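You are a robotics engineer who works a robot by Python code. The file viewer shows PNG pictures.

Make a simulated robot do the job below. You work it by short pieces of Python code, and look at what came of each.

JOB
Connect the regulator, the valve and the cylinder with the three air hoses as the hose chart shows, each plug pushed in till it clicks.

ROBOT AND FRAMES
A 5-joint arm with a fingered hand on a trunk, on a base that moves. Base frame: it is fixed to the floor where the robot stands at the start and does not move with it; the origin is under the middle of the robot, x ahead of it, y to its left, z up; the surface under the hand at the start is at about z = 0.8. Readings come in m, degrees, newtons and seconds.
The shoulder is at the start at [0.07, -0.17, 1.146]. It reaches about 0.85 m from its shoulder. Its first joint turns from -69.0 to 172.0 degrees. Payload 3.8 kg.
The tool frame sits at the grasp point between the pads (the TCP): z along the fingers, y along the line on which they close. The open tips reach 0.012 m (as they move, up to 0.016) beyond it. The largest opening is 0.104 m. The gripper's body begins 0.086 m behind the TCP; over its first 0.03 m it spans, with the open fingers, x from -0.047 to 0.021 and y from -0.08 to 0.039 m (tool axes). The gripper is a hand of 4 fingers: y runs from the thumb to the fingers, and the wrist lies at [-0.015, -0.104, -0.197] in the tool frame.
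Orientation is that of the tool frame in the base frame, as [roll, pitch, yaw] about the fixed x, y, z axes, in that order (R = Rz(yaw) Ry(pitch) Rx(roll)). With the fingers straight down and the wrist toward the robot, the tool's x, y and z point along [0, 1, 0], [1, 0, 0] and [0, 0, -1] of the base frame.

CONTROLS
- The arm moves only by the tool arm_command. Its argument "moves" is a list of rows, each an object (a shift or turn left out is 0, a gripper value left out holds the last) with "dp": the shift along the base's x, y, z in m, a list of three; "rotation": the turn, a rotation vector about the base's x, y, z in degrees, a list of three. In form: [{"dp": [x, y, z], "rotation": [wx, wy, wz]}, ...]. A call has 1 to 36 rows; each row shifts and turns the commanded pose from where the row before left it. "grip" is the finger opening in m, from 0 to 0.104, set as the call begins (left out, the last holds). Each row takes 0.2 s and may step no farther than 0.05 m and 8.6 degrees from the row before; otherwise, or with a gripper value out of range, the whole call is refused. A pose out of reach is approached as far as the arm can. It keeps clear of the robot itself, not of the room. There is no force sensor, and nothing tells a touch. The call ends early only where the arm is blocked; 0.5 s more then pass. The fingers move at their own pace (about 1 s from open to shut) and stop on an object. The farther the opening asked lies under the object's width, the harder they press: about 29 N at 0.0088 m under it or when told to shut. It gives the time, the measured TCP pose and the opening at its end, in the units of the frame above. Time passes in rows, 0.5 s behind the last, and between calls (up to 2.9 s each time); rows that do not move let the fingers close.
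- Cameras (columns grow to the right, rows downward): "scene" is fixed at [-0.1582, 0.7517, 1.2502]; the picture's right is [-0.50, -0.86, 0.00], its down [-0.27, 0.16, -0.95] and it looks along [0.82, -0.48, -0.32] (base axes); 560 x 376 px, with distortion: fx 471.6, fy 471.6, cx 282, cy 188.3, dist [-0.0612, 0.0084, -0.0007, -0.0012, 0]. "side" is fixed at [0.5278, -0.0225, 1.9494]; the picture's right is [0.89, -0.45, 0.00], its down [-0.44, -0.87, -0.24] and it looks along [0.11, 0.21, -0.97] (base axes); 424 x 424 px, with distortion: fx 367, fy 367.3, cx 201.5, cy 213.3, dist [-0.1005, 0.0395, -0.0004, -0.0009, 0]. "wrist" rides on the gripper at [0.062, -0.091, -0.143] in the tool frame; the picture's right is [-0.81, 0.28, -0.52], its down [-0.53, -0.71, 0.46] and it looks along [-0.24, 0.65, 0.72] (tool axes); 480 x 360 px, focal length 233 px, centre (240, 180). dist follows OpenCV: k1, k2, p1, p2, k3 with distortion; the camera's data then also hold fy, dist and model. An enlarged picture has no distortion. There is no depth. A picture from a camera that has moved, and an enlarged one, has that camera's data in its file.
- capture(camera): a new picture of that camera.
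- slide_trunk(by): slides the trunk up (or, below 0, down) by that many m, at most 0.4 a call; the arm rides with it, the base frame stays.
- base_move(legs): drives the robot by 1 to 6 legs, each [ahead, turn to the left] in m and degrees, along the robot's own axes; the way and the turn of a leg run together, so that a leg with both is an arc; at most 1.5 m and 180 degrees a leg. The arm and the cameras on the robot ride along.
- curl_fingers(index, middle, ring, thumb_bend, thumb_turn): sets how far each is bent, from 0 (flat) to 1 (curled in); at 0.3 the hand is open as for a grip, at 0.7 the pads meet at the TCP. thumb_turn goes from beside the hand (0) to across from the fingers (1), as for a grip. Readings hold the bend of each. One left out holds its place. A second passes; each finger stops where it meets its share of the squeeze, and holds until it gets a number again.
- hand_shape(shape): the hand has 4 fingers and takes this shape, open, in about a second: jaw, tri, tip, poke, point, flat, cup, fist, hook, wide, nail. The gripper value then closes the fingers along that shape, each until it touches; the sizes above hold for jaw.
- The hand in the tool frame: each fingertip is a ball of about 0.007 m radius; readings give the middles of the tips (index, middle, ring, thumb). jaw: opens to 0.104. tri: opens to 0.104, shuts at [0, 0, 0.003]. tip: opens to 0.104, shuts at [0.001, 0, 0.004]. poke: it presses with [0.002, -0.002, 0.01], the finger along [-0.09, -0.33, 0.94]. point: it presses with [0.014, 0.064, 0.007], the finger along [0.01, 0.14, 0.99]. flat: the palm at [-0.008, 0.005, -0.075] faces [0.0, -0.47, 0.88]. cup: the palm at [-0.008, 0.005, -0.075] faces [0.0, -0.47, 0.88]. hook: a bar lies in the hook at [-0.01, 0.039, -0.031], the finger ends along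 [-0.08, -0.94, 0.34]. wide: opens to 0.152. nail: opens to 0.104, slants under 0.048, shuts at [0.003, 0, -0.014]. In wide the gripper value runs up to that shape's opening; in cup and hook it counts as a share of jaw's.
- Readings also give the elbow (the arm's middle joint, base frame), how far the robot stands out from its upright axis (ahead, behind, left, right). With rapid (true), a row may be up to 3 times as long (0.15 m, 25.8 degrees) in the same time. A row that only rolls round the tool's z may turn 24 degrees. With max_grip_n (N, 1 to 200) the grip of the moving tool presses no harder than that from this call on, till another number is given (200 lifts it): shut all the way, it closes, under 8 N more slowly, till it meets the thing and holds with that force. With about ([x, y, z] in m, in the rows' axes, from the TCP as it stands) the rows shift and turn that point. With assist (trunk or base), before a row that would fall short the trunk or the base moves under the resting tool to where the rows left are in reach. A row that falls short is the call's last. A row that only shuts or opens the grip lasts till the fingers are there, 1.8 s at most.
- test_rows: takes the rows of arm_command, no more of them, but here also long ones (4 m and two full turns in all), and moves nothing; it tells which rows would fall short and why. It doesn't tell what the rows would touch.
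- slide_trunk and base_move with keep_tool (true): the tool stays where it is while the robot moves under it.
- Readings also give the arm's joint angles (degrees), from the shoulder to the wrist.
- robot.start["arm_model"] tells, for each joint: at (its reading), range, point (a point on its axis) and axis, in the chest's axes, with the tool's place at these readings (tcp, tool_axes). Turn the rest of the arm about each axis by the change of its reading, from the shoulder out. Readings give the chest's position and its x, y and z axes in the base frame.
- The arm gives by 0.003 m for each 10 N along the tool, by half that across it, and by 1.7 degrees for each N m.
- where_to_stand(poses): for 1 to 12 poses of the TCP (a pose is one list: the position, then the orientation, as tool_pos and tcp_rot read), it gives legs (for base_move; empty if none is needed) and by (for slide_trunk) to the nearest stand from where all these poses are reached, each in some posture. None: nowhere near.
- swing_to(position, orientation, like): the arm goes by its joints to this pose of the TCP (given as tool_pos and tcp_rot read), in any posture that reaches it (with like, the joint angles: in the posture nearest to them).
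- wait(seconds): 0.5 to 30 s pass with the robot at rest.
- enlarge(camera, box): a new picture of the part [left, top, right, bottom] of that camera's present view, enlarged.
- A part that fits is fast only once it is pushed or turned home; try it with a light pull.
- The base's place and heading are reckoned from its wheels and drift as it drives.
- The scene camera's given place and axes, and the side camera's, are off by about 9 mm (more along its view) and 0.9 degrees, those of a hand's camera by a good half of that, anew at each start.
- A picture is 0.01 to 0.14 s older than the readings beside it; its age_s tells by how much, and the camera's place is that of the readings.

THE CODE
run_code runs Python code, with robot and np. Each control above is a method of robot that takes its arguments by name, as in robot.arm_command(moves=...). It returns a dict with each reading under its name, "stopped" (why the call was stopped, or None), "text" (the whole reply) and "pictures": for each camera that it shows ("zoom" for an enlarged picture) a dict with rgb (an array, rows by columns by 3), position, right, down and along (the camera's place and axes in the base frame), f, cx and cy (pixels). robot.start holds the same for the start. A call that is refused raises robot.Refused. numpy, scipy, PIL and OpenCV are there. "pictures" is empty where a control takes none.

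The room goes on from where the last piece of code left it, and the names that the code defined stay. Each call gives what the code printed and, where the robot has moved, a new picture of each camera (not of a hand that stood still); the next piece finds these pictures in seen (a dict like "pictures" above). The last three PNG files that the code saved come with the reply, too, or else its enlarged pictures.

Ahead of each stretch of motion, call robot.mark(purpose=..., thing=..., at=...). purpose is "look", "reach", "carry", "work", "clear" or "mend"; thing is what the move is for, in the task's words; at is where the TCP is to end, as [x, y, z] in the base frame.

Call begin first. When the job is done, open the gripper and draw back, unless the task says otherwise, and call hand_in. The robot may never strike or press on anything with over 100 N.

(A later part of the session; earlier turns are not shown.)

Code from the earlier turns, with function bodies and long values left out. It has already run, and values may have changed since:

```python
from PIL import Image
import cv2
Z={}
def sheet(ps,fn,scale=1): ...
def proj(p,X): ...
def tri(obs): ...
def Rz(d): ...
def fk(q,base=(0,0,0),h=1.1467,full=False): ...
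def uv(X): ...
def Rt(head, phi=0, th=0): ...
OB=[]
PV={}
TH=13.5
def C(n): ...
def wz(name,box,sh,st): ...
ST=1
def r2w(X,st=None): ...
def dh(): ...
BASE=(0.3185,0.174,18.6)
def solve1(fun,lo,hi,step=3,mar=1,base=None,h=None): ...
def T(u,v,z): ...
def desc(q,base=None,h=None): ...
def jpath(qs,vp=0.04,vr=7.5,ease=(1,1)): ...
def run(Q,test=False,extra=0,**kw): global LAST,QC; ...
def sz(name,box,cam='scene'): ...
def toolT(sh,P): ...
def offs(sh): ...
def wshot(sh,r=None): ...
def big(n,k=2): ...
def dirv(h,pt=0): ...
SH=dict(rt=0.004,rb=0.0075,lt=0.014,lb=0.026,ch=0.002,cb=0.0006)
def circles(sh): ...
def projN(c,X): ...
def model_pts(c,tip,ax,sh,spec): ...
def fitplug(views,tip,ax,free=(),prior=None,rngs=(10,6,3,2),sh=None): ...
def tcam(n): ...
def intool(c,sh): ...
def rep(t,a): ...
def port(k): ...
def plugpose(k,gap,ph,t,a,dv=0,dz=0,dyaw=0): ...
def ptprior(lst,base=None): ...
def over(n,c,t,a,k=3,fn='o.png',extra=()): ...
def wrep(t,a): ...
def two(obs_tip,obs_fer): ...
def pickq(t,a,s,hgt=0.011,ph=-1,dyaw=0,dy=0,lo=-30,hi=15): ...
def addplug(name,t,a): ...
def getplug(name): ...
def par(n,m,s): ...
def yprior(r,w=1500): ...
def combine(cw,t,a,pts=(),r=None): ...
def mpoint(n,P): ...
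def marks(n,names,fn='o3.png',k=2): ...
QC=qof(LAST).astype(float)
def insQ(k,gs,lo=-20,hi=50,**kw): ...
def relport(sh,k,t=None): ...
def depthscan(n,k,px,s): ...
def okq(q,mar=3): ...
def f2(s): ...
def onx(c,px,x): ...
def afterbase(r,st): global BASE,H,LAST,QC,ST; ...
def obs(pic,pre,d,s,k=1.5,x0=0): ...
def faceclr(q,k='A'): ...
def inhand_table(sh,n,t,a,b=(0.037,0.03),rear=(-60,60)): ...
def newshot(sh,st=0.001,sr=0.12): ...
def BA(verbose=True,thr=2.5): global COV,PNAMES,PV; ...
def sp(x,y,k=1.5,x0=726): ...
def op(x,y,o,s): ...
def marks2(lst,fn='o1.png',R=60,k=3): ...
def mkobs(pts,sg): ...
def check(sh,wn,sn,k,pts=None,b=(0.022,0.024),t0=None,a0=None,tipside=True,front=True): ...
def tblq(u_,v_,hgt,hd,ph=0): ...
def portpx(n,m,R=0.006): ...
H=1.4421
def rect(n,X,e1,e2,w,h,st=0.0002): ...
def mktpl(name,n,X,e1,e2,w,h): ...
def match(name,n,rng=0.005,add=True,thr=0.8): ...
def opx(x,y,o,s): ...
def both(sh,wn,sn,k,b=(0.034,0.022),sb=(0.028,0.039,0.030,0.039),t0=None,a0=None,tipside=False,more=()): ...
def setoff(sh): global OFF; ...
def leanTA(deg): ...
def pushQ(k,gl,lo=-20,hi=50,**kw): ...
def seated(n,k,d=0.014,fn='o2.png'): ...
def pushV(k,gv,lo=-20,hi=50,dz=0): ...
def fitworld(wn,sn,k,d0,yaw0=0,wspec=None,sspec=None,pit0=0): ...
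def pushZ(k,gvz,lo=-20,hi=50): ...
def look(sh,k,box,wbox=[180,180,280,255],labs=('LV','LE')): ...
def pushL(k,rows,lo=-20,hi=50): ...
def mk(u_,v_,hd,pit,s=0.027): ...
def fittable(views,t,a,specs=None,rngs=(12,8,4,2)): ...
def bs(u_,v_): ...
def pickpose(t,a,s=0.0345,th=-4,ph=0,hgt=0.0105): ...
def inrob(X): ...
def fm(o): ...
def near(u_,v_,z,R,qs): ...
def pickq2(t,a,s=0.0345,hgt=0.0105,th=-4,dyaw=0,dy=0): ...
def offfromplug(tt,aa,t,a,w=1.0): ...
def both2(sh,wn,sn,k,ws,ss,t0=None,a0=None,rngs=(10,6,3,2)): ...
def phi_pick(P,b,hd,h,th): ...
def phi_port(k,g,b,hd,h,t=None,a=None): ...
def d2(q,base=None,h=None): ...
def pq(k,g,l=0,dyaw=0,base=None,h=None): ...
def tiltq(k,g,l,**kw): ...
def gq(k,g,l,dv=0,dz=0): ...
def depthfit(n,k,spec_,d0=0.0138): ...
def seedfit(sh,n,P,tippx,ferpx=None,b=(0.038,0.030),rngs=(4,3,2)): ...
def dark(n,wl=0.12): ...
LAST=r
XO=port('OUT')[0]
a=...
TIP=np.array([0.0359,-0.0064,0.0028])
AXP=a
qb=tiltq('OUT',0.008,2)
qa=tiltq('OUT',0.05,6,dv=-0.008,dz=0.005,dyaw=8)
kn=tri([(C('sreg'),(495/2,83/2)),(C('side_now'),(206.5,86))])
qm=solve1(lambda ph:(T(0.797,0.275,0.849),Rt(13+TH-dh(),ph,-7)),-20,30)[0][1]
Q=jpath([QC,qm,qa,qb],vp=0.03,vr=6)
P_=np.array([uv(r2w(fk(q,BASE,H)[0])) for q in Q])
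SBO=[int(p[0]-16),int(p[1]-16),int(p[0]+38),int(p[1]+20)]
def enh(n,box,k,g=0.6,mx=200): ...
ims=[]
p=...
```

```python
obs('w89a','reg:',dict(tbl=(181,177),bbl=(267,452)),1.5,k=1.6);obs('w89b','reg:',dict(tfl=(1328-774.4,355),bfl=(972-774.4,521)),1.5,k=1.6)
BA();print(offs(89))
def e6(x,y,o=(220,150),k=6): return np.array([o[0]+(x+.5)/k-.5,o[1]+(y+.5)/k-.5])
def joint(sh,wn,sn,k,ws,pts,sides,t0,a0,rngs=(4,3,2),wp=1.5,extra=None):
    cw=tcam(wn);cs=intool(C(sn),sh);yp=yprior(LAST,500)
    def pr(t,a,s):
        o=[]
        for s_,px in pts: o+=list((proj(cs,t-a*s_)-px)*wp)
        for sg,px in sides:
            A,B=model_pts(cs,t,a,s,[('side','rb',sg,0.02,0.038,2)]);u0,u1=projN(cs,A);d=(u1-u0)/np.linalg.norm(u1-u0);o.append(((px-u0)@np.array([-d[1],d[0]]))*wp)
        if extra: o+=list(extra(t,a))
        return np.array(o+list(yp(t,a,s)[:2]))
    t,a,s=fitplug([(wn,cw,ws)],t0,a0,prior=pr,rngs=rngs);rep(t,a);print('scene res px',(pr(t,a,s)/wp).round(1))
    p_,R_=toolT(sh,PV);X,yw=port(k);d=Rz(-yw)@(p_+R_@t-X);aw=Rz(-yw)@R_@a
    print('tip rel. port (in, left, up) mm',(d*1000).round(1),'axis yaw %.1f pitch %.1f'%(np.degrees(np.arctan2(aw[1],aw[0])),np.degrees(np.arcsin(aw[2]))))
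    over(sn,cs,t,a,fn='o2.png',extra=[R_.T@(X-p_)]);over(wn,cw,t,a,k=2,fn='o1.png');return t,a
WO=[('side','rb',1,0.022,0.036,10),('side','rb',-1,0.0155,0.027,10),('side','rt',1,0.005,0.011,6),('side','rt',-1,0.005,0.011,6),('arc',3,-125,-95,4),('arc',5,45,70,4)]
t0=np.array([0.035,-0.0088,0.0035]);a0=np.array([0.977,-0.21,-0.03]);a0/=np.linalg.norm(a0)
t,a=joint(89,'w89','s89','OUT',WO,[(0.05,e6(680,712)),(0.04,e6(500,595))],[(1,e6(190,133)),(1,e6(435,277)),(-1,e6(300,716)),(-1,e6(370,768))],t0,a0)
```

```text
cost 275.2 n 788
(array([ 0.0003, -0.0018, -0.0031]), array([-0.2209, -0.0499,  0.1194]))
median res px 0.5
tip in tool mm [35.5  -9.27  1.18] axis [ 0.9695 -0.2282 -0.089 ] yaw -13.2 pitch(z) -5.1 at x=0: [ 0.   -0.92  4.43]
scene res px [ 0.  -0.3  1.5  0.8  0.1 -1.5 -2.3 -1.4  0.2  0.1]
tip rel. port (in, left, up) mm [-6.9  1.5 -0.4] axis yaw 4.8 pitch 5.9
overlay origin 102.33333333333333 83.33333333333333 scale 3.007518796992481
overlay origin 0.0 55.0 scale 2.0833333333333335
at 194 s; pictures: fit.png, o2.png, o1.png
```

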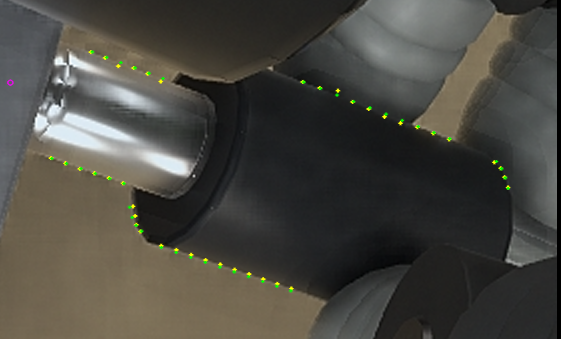

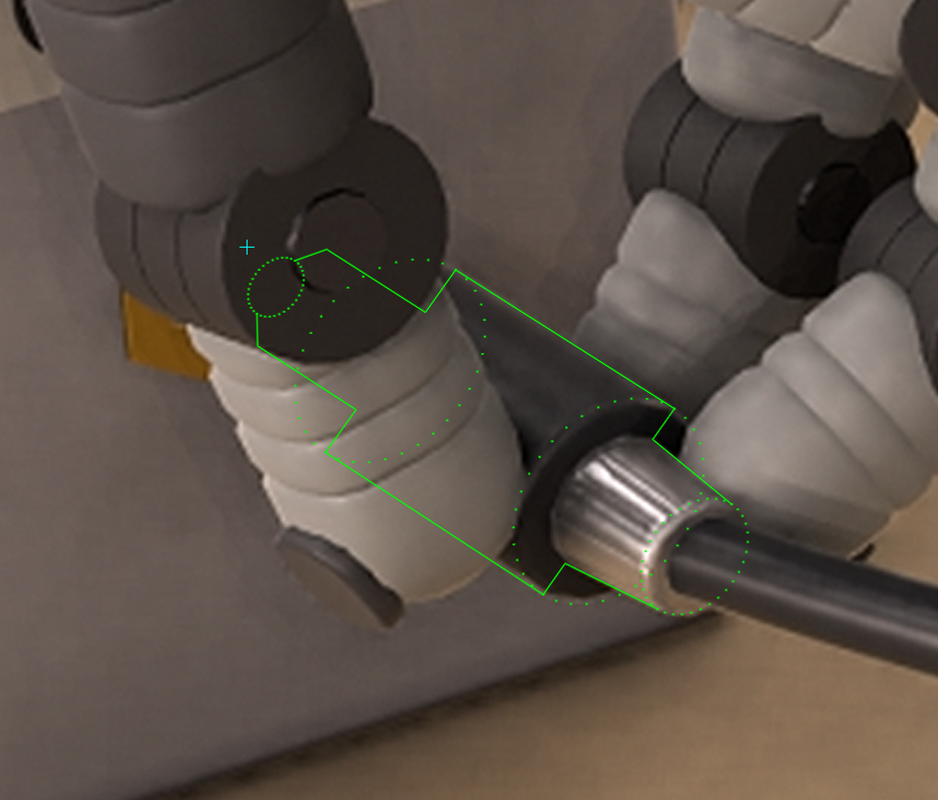

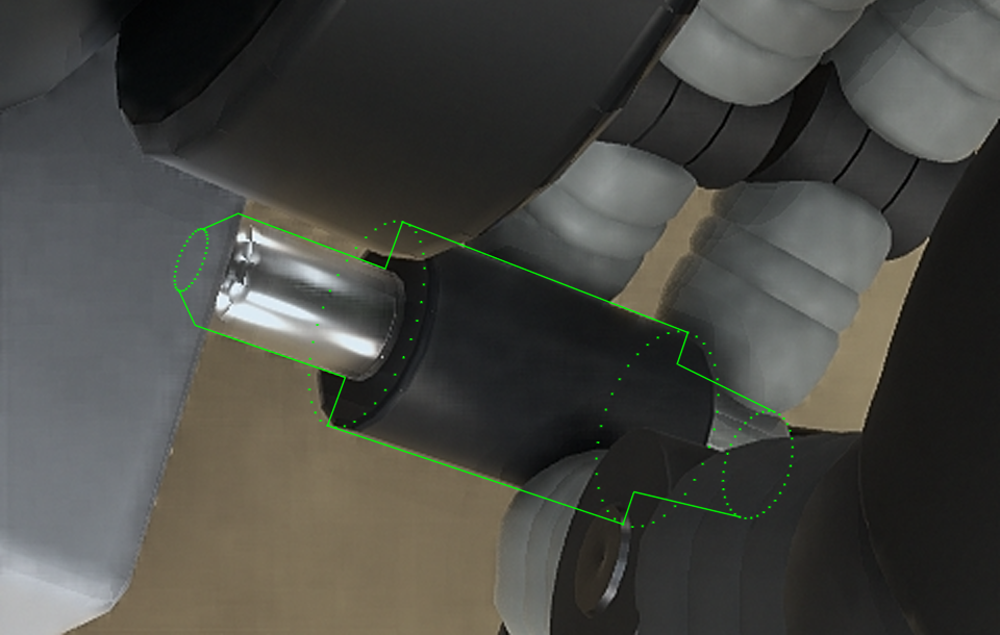

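```python
for o in OB[-4:]: print(o[0],o[1],(proj(C(o[0]),mpoint(o[1],PV))-o[2]).round(1))
TIP,AXP=t,a;setoff(89)
q=tiltq('OUT',0.002,3.2,dyaw=2.3);print(desc(q))
for g,l,dy in[(-0.003,3.5,2.3),(-0.008,7,2.3),(-0.014,10,2.3),(-0.023,11,2.3)]:
    print(g,desc(solve1(lambda ph:plugpose('OUT',g,ph,*leanTA(l),dyaw=dy),-20,50,step=1)[0][1]))
im=big('W89',2);yw=PV['reg_yaw']
for du in(0,-0.004):
  for an in np.linspace(0,2*np.pi,60):
    X=XO+dirv(yw)*du+np.array([0,0,0.065])+0.025*(np.cos(an)*dirv(yw+90)+np.sin(an)*np.array([0,0,1.]))
    cv2.circle(im,tuple(((proj(C('W89'),X)+.5)*2).astype(int).tolist()),1,(0,255,0) if du==0 else(255,255,0),-1)
Image.fromarray(im[150:560,330:760]).resize((860,820),Image.BICUBIC).save('c.png')
sz('v89',[165,65,235,135],'side');sz('s89h',[90,150,190,262]);sheet([Z['v89'],Z['s89h']],'d.png',1.5)
```

```text
w89a reg:tbl [0.9 0.9]
w89a reg:bbl [-2.3 -0.9]
w89b reg:tfl [-1.9 -0.2]
w89b reg:bfl [3.4 0. ]
OFF mm [ 0.3 -1.7 -3.1]
q [  39.2   24.5   34.  -104.5  139.8] uvz [0.8712 0.3369 0.8456] head -10.9 th 2.7 phi 3.3
-0.003 q [  39.8   24.9   33.2 -103.9  139.5] uvz [0.8761 0.3367 0.8477] head -10.9 th 2.5 phi 3.6
-0.008 q [  36.7   25.    39.1 -104.3  141.9] uvz [0.8808 0.3367 0.8476] head -11.2 th -0.8 phi 4.9
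-0.014 q [  34.6   25.2   42.8 -103.7  143.8] uvz [0.8866 0.3366 0.8476] head -11.5 th -3.5 phi 6.3
-0.023 q [  35.4   25.7   41.2 -101.7  143.7] uvz [0.8955 0.3365 0.8476] head -11.7 th -4.3 phi 7.3
at 194 s; pictures: c.png, d.png
```

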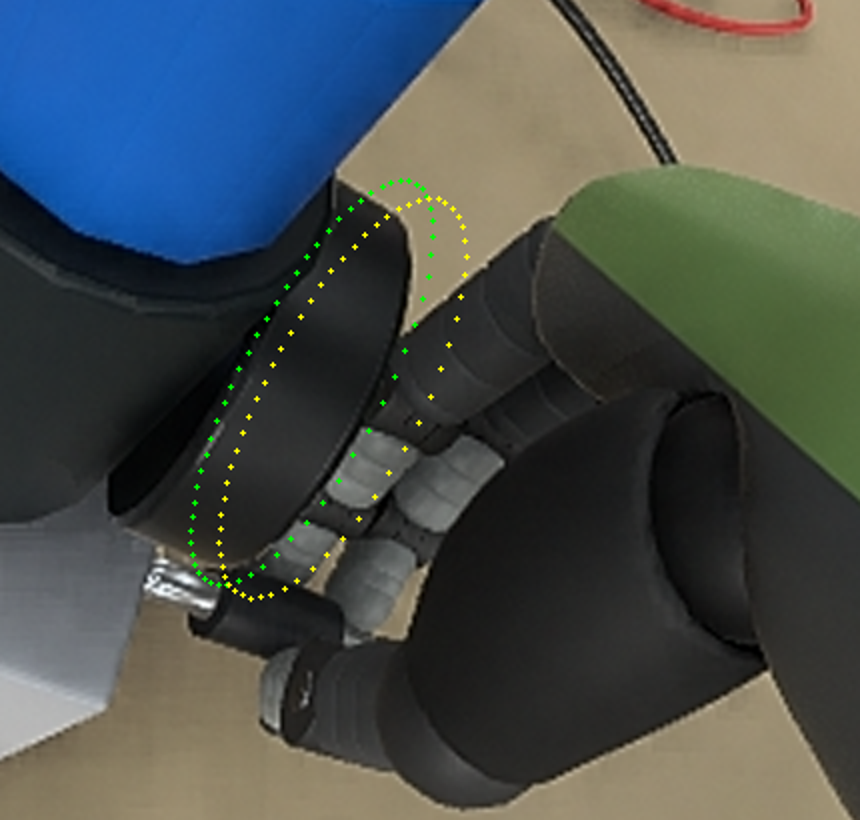

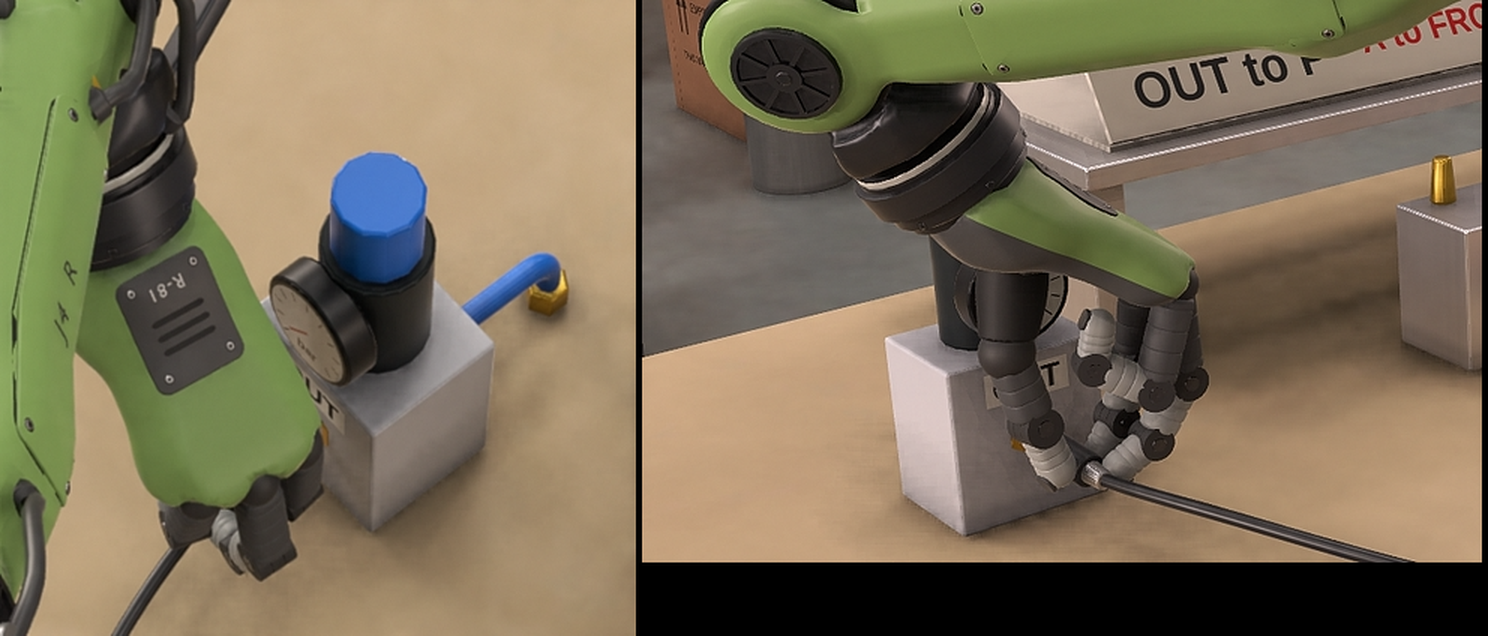

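```python
eu=dirv(PV['reg_yaw']);ev=dirv(PV['reg_yaw']+90)
r=run(jpath([QC,q],vp=0.004,vr=2.5))
def lookO(sh):
    wshot(sh);wz(f'w{sh}',[180,180,280,255],sh,ST);sz(f's{sh}',SBO)
    ims=[]
    for tag,ms in(('a',['reg:tbl','reg:bbl']),('b',['reg:tfl','reg:bfl'])):
        c=np.mean([proj(C(f'W{sh}'),mpoint(m,PV)) for m in ms],0);n=f'w{sh}{tag}';wz(n,[int(c[0]-40),int(c[1]-30),int(c[0]+40),int(c[1]+30)],sh,ST);im=big(n,1).copy()
        for m in ms:
            p=proj(C(n),mpoint(m,PV));cv2.drawMarker(im,tuple(p.round().astype(int).tolist()),(0,255,0),cv2.MARKER_CROSS,8,1)
        ims.append(im)
    sheet(ims,'c.png',1.6);Image.fromarray(enh(f's{sh}',(190,120,350,280),6,0.6,150)).save('d.png');over(f'w{sh}',tcam(f'w{sh}'),TIP,AXP,k=2,fn='o1.png')
lookO(90)
```

```text
t 195.7 stopped None pos [0.777, 0.5136, 0.8445] rot [-176.9, 2.7, 1.6] open 0.0058 q [  38.8   24.6   34.6 -104.9  139.7] chest [0.2163, 0.2146, 1.3624] [-0.814, 0.126]
   tips [[0.0099, 0.0083, 0.0044], [-0.008, 0.0111, 0.0038], [-0.0248, -0.0051, -0.0659], [-0.0019, -0.0131, 0.0031]] [0.67, 0.67, 1.0, 0.66, 1.0]
   aim [0.7772 0.5137 0.8456] q [  39.2   24.5   34.  -104.5  139.8] err mm [-0.2 -0.1 -1.1] rot err [-0.2 -0.   0.1]
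overlay origin 0.0 55.0 scale 2.0833333333333335
at 196 s; pictures: scene, wrist, side, c.png, d.png, o1.png
```

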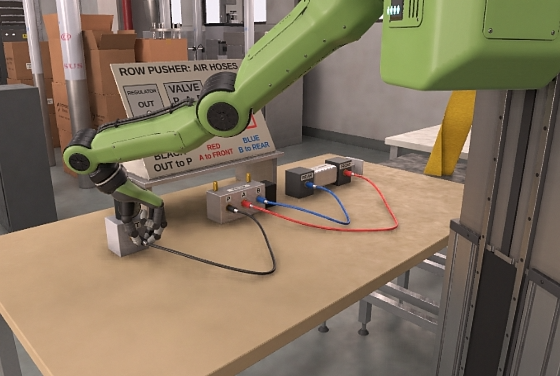

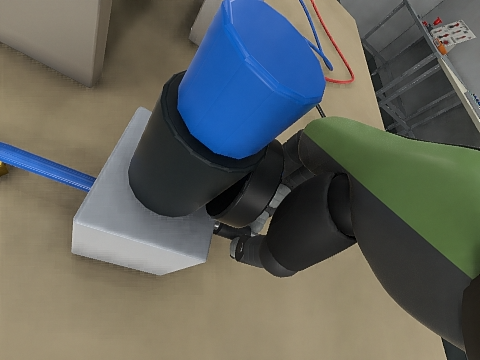

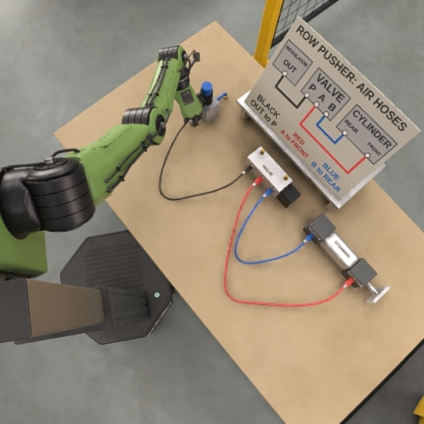

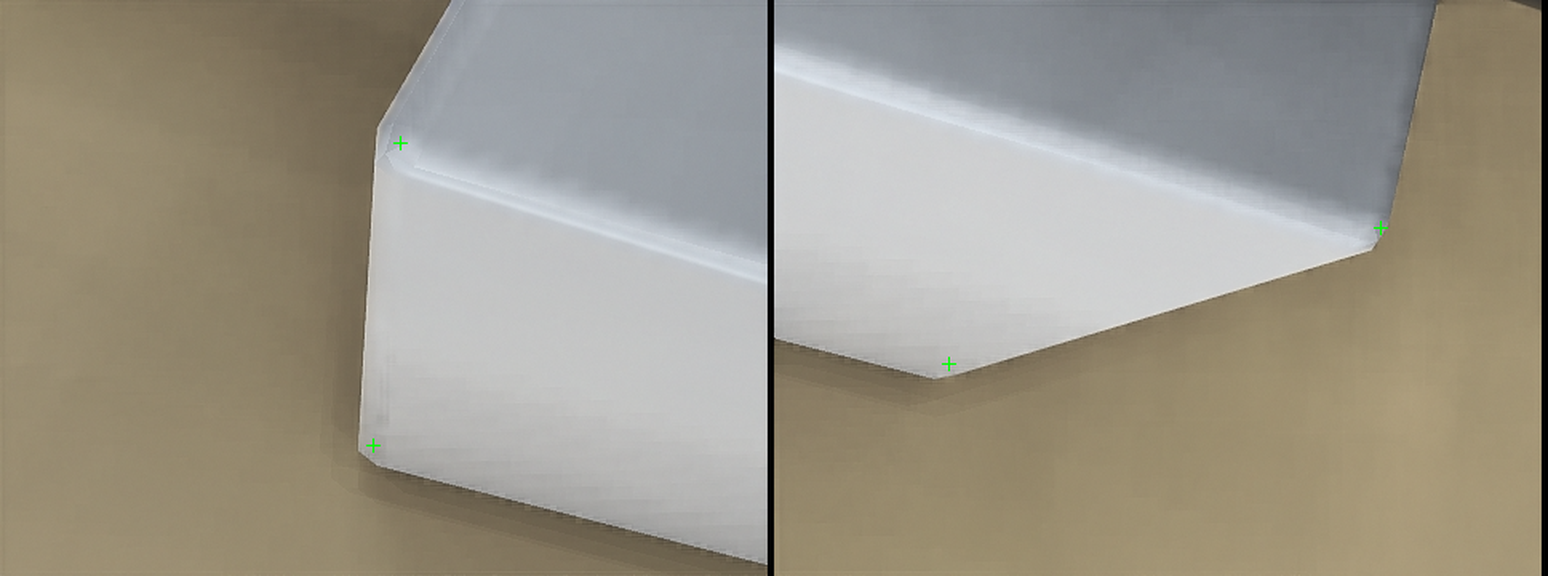

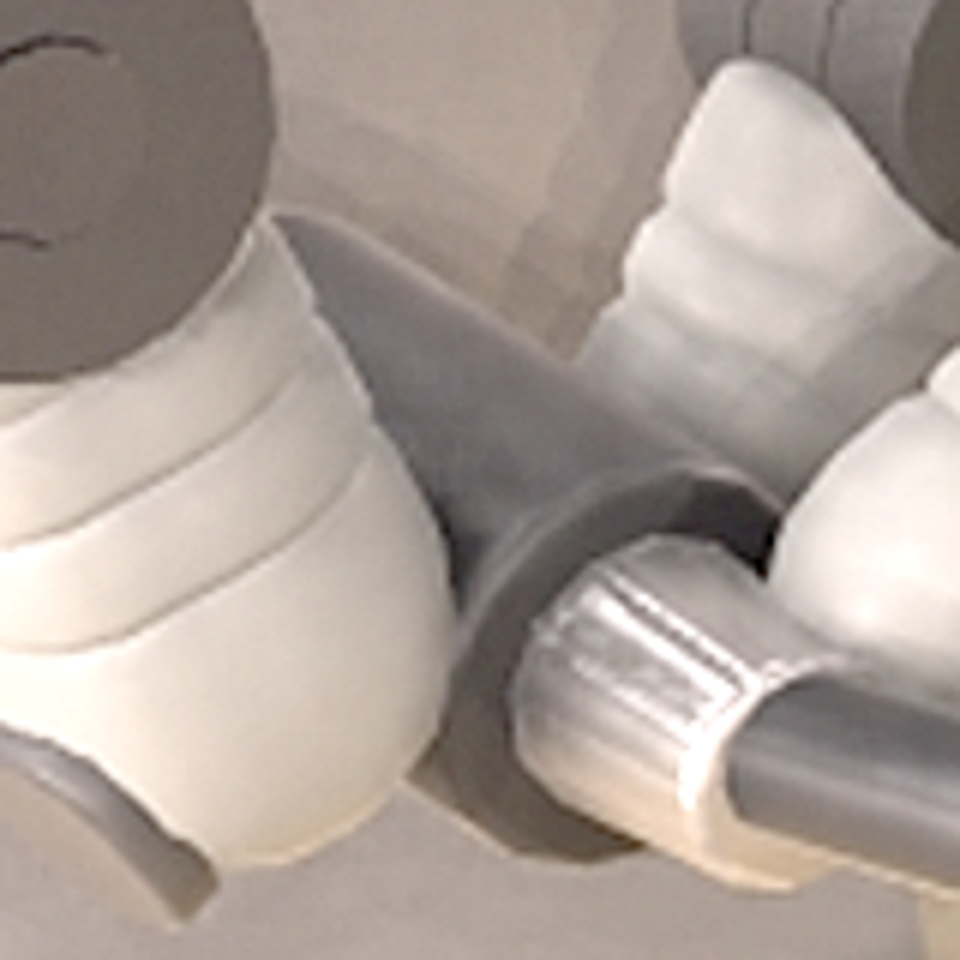

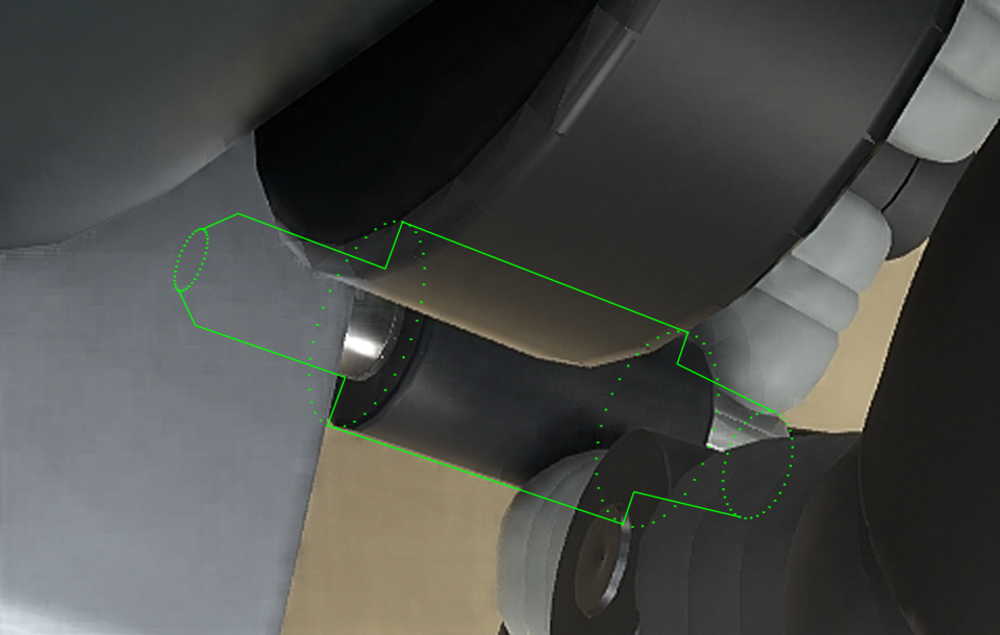

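```python
import inspect
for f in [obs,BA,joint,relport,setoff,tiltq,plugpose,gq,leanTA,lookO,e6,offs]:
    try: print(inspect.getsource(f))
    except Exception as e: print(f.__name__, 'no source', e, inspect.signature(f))
```

```text
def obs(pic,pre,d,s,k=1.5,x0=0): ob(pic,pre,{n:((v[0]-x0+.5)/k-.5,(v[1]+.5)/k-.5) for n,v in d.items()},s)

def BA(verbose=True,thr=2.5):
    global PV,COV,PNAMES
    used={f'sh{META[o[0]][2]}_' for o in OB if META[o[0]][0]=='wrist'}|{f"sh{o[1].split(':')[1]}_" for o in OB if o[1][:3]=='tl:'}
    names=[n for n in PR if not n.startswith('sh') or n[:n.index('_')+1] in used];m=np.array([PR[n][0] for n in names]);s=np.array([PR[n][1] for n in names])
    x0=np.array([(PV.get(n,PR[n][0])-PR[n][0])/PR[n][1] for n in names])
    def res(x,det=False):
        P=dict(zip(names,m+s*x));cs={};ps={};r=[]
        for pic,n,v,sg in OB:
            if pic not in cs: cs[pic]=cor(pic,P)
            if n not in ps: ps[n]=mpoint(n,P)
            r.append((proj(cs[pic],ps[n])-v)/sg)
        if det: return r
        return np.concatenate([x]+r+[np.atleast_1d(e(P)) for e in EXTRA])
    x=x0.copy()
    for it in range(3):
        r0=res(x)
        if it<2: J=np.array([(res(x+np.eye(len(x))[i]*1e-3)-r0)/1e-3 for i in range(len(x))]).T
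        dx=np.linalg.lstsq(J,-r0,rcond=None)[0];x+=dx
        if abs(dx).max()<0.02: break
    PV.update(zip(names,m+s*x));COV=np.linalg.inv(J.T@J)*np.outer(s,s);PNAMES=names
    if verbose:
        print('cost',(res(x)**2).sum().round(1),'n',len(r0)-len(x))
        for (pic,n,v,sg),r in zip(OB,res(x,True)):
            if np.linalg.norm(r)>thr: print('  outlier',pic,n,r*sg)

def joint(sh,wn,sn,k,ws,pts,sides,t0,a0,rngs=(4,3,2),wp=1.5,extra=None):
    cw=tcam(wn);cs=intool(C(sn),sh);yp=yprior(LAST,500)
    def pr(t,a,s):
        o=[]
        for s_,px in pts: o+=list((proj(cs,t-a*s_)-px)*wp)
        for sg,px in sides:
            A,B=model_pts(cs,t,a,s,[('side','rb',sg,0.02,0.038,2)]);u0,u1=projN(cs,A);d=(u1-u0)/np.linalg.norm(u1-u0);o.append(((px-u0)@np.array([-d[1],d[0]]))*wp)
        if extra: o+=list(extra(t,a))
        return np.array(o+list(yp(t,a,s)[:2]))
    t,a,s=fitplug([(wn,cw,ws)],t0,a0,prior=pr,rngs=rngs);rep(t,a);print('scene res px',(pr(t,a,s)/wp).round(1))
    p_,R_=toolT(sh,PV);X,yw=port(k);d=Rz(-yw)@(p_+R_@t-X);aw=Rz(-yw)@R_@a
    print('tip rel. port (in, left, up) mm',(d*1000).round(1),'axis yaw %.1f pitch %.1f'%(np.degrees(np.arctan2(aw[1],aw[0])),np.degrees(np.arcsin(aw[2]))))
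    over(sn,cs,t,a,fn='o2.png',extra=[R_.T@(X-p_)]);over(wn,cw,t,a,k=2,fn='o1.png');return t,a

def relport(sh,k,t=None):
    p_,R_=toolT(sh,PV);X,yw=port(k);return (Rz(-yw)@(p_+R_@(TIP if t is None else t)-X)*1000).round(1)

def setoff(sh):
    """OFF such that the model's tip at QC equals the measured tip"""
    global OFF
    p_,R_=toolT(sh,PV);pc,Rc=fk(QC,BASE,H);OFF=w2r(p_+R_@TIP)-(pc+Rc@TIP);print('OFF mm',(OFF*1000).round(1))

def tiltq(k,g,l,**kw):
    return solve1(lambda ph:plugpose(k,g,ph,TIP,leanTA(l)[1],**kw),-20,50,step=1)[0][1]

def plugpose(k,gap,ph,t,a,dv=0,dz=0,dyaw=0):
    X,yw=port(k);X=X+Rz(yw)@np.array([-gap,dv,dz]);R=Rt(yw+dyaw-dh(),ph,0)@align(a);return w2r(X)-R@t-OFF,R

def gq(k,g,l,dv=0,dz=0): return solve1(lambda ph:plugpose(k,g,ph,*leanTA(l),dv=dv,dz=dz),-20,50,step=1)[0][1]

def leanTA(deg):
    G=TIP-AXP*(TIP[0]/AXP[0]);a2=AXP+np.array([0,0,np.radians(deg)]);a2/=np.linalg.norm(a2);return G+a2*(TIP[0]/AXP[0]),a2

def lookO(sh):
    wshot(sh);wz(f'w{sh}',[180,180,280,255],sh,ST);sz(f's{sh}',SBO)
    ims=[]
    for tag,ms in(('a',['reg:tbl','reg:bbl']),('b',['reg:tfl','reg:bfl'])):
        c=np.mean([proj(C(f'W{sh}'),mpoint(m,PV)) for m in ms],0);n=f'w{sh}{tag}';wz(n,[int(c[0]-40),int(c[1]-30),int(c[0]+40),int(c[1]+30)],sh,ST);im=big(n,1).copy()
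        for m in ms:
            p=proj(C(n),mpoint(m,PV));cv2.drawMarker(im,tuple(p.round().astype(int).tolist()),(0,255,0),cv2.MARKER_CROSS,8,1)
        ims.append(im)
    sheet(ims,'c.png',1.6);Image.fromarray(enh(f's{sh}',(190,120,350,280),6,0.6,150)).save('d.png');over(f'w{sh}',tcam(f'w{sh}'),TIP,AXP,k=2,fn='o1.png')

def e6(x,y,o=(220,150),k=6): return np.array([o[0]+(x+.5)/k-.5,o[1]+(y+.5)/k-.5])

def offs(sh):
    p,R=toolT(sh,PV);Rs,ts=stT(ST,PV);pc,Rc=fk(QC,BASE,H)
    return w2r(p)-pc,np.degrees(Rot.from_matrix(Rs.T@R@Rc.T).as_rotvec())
at 196 s; pictures: none, as the robot has not moved
```

```python
obs('w90a','reg:',dict(tbl=(376,147),bbl=(359,462)),1.5,k=1.6)
obs('w90b','reg:',dict(tfl=(1382,246),bfl=(938,381)),1.5,k=1.6,x0=774.4)
BA()
print(relport(90,'OUT'),offs(90))
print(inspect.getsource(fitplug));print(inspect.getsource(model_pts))
print('ws',ws)
```

```text
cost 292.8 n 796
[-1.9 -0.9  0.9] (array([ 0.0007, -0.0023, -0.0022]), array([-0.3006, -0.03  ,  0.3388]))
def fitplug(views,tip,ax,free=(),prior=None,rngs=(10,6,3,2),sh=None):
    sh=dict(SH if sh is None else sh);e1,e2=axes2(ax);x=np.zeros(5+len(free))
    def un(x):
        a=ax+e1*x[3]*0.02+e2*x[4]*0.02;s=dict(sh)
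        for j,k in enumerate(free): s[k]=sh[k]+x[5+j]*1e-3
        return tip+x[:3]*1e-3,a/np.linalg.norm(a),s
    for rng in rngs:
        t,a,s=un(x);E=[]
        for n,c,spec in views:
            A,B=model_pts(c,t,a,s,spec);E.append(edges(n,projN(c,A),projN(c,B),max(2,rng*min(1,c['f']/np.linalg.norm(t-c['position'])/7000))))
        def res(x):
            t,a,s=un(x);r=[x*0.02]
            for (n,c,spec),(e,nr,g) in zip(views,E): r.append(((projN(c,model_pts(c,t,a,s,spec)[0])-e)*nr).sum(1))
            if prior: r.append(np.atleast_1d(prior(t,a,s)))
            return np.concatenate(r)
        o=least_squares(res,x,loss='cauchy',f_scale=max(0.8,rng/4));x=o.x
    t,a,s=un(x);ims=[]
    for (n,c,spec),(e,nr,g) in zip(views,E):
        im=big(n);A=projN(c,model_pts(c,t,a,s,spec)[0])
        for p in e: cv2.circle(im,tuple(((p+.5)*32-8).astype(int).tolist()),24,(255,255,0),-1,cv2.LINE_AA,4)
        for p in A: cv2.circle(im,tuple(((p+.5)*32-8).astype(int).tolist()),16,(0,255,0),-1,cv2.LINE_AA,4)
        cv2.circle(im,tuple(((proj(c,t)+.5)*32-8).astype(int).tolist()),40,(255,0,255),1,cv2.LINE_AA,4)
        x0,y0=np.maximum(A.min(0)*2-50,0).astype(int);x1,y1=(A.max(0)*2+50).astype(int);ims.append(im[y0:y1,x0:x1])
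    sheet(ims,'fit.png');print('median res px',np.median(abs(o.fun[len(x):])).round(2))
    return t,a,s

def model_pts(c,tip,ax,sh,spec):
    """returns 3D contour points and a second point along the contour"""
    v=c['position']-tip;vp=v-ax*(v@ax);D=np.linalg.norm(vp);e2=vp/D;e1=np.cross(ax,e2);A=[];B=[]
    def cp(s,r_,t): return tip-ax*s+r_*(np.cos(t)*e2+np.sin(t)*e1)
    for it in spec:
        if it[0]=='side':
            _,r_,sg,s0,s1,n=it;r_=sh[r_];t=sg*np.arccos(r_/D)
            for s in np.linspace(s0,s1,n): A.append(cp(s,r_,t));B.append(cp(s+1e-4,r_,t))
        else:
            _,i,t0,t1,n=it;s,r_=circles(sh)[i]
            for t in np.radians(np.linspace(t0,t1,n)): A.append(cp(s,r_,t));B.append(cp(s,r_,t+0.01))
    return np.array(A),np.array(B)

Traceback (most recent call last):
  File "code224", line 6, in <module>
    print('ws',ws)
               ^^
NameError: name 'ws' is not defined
at 196 s; pictures: none, as the robot has not moved
```

View d.png

```text
The path d.png is not an absolute path, it should start with `/`. Maybe you meant /d.png?
```

```python
print(circles(SH),SH)
cs=intool(C('s90'),90)
for s_,px in [(0.05,e6(780,775,o=(190,120))),(0.04,e6(617,665,o=(190,120)))]:
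    print(s_,proj(cs,TIP-AXP*s_)-px, 'px/mm',cs['f']/np.linalg.norm(TIP-cs['position'])/1000)
X,yw=port('OUT');p_,R_=toolT(90,PV)
over('s90',cs,TIP,AXP,fn='o2.png',extra=[R_.T@(X-p_)]);over('w90',tcam('w90'),TIP,AXP,k=2,fn='o1.png')
Image.fromarray(enh('s90',(190,120,350,280),6,0.6,150)).save('d.png')
```

```text
[(0, 0.0021999999999999997), (0.002, 0.004), (0.014, 0.004), (0.014, 0.00683), (0.0146, 0.00743), (0.0394, 0.00743), (0.04, 0.00683)] {'rt': 0.004, 'rb': 0.00743, 'lt': 0.014, 'lb': 0.026, 'ch': 0.002, 'cb': 0.0006}
0.05 [ 2.2319 -4.5201] px/mm 4.507145759753232
0.04 [ 2.8268 -2.8632] px/mm 4.507145759753232
overlay origin 103.0 81.66666666666667 scale 3.283173734610123
overlay origin 0.0 55.0 scale 2.0833333333333335
at 196 s; pictures: o2.png, o1.png, d.png
```

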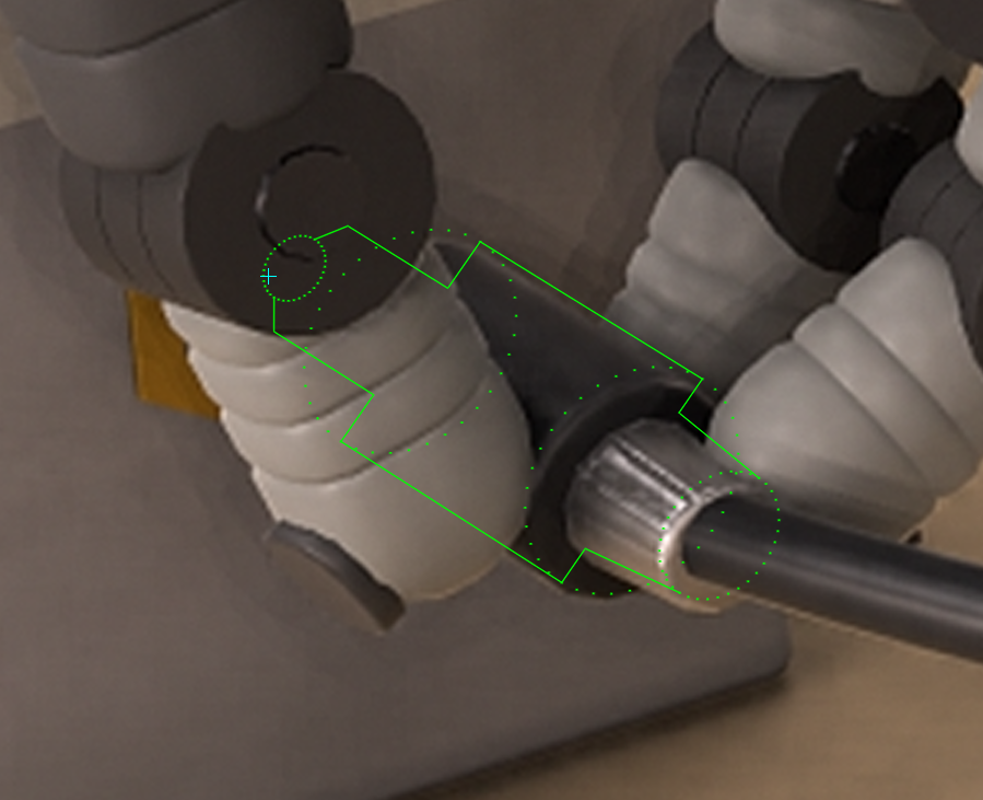

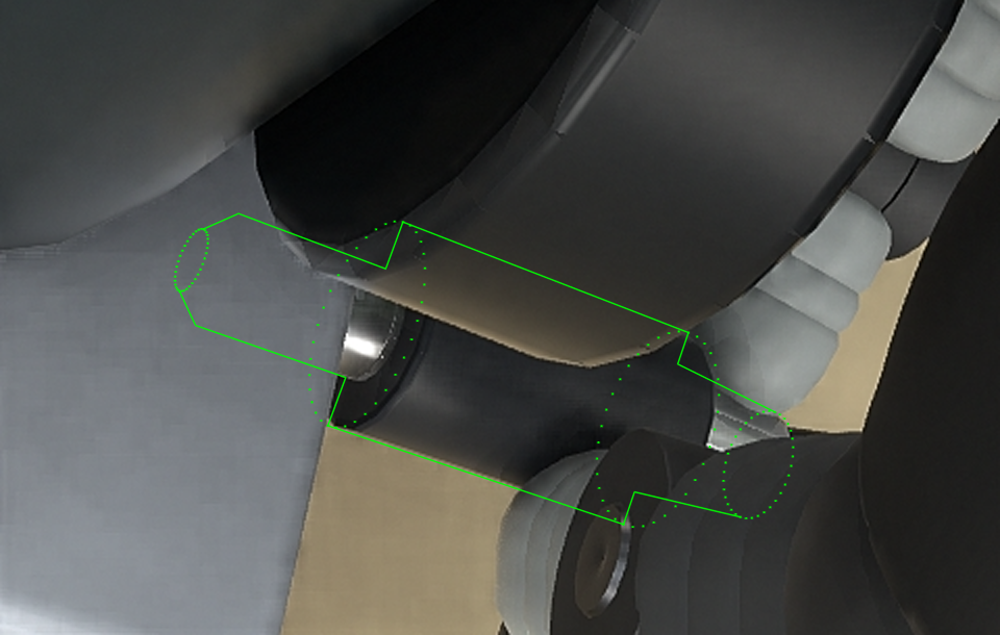

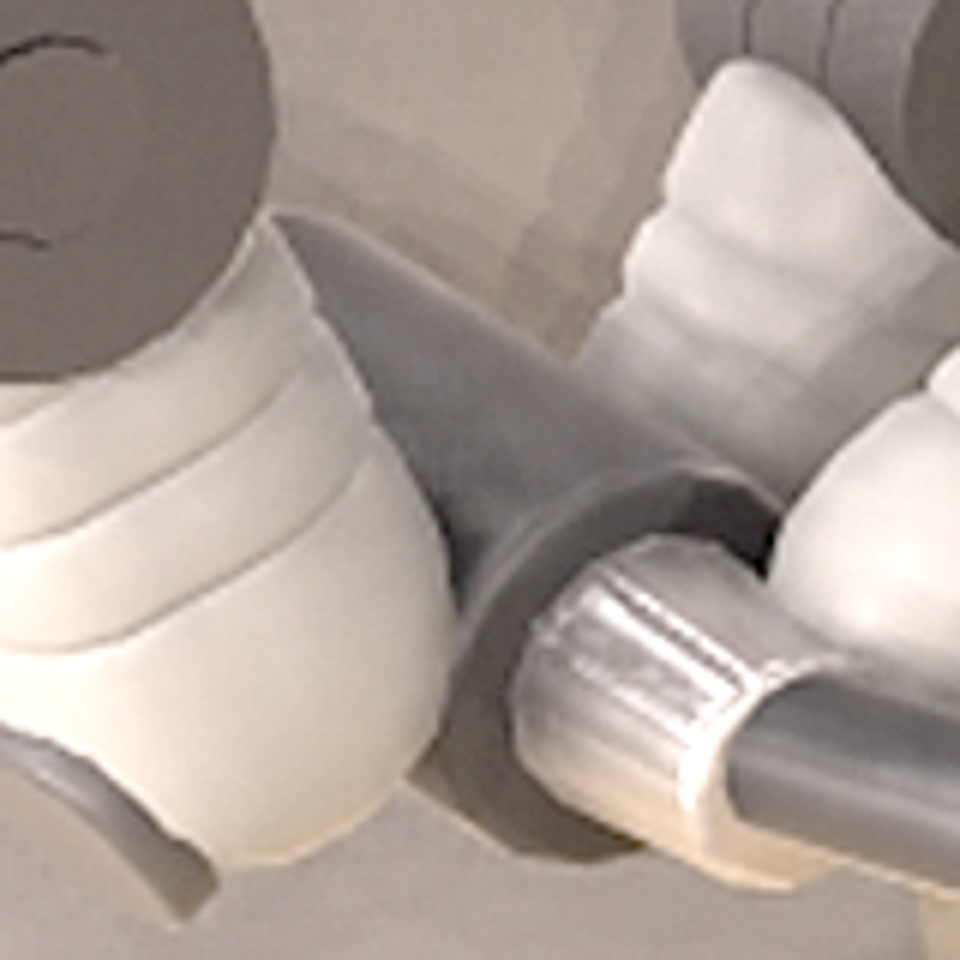

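```python
E=lambda x,y:e6(x,y,o=(190,120))
wsO=[('side','rb',-1,0.016,0.027,14)]
t_,a_=joint(90,'w90','s90','OUT',wsO,[(0.05,E(780,775)),(0.04,E(617,665))],[(1,E(345,228)),(1,E(575,360)),(-1,E(415,785)),(-1,E(500,843))],TIP,AXP,
  extra=lambda t,a:[(t[0]-TIP[0])*1000*3,*((a-AXP)*57.3*0.7)])
```

```text
median res px 0.2
tip in tool mm [35.58 -8.68  1.84] axis [ 0.9695 -0.2252 -0.0962] yaw -13.1 pitch(z) -5.5 at x=0: [ 0.   -0.42  5.37]
scene res px [ 4.5 -0.3  5.2  1.   2.   0.  -0.2  0.1  0.2  0.   0.1 -0.2  0.3  0.2]
tip rel. port (in, left, up) mm [-1.9 -1.5  0.2] axis yaw 2.4 pitch 3.6
overlay origin 103.0 84.0 scale 3.260869565217391
overlay origin 0.0 54.0 scale 2.0833333333333335
at 196 s; pictures: fit.png, o2.png, o1.png
```

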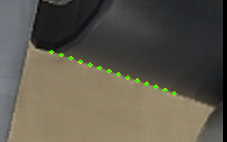

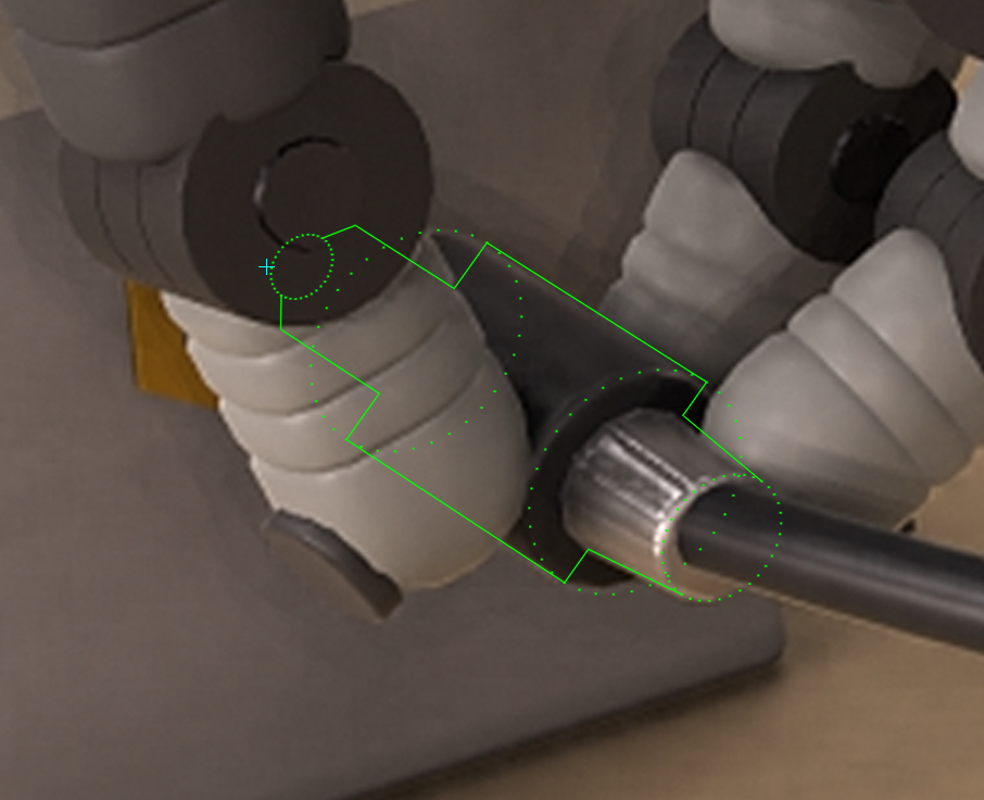

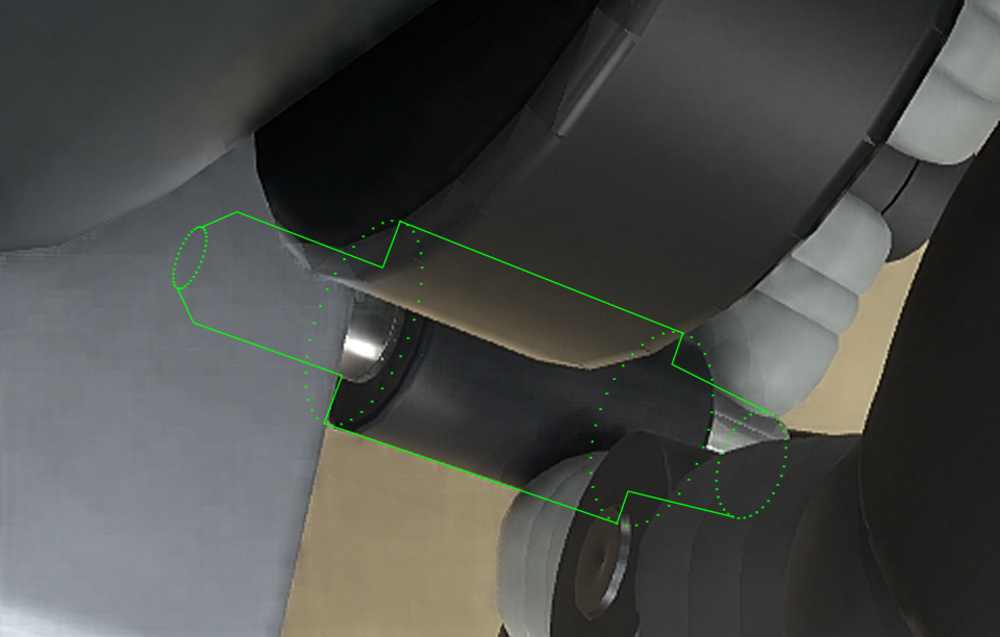

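```python
setoff(90)
kw=dict(dyaw=2.3,dv=0.0001,dz=0.0004)
Q=[tiltq('OUT',g,l,**kw) for g,l in[(0.0012,3.2),(0.0,3.3),(-0.0017,3.4),(-0.0035,3.6)]]
print(np.round(QC,1))
for q in Q: print(np.round(q,1),desc(q))
```

```text
OFF mm [ 0.6 -2.1 -2.2]
[  39.2   24.5   34.  -104.5  139.8]
[  39.6   24.5   33.1 -104.   139.9] q [  39.6   24.5   33.1 -104.   139.9] uvz [0.8717 0.3376 0.8452] head -11.0 th 2.7 phi 3.4
[  39.8   24.6   32.8 -103.7  139.8] q [  39.8   24.6   32.8 -103.7  139.8] uvz [0.8729 0.3376 0.8451] head -11.0 th 2.7 phi 3.5
[  40.1   24.7   32.2 -103.2  139.7] q [  40.1   24.7   32.2 -103.2  139.7] uvz [0.8746 0.3376 0.8451] head -11.0 th 2.6 phi 3.7
[  40.3   24.8   31.8 -102.7  139.7] q [  40.3   24.8   31.8 -102.7  139.7] uvz [0.8764 0.3376 0.8449] head -11.0 th 2.5 phi 4.0
at 196 s; pictures: none, as the robot has not moved
```

```python
robot.mark(purpose='work',thing='black hose plug into regulator port OUT',at=[float(x) for x in r2w(fk(Q[-1],BASE,H)[0])])
r=run(Q)
lookO(91)
```

```text
t 196.5 stopped None pos [0.781, 0.5147, 0.8431] rot [-176.3, 2.4, 1.7] open 0.0058 q [  39.5   24.8   33.3 -103.6  139.5] chest [0.2162, 0.2146, 1.3624] [-0.814, 0.126]
   tips [[0.0099, 0.0083, 0.0044], [-0.008, 0.0111, 0.0038], [-0.0248, -0.0051, -0.0659], [-0.0019, -0.0131, 0.0031]] [0.67, 0.67, 1.0, 0.66, 1.0]
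   aim [0.7822 0.5158 0.8449] q [  40.3   24.8   31.8 -102.7  139.7] err mm [-1.2 -1.1 -1.8] rot err [-0.3 -0.1  0.4]
overlay origin 0.0 55.0 scale 2.0833333333333335
at 197 s; pictures: scene, wrist, side, c.png, d.png, o1.png
```

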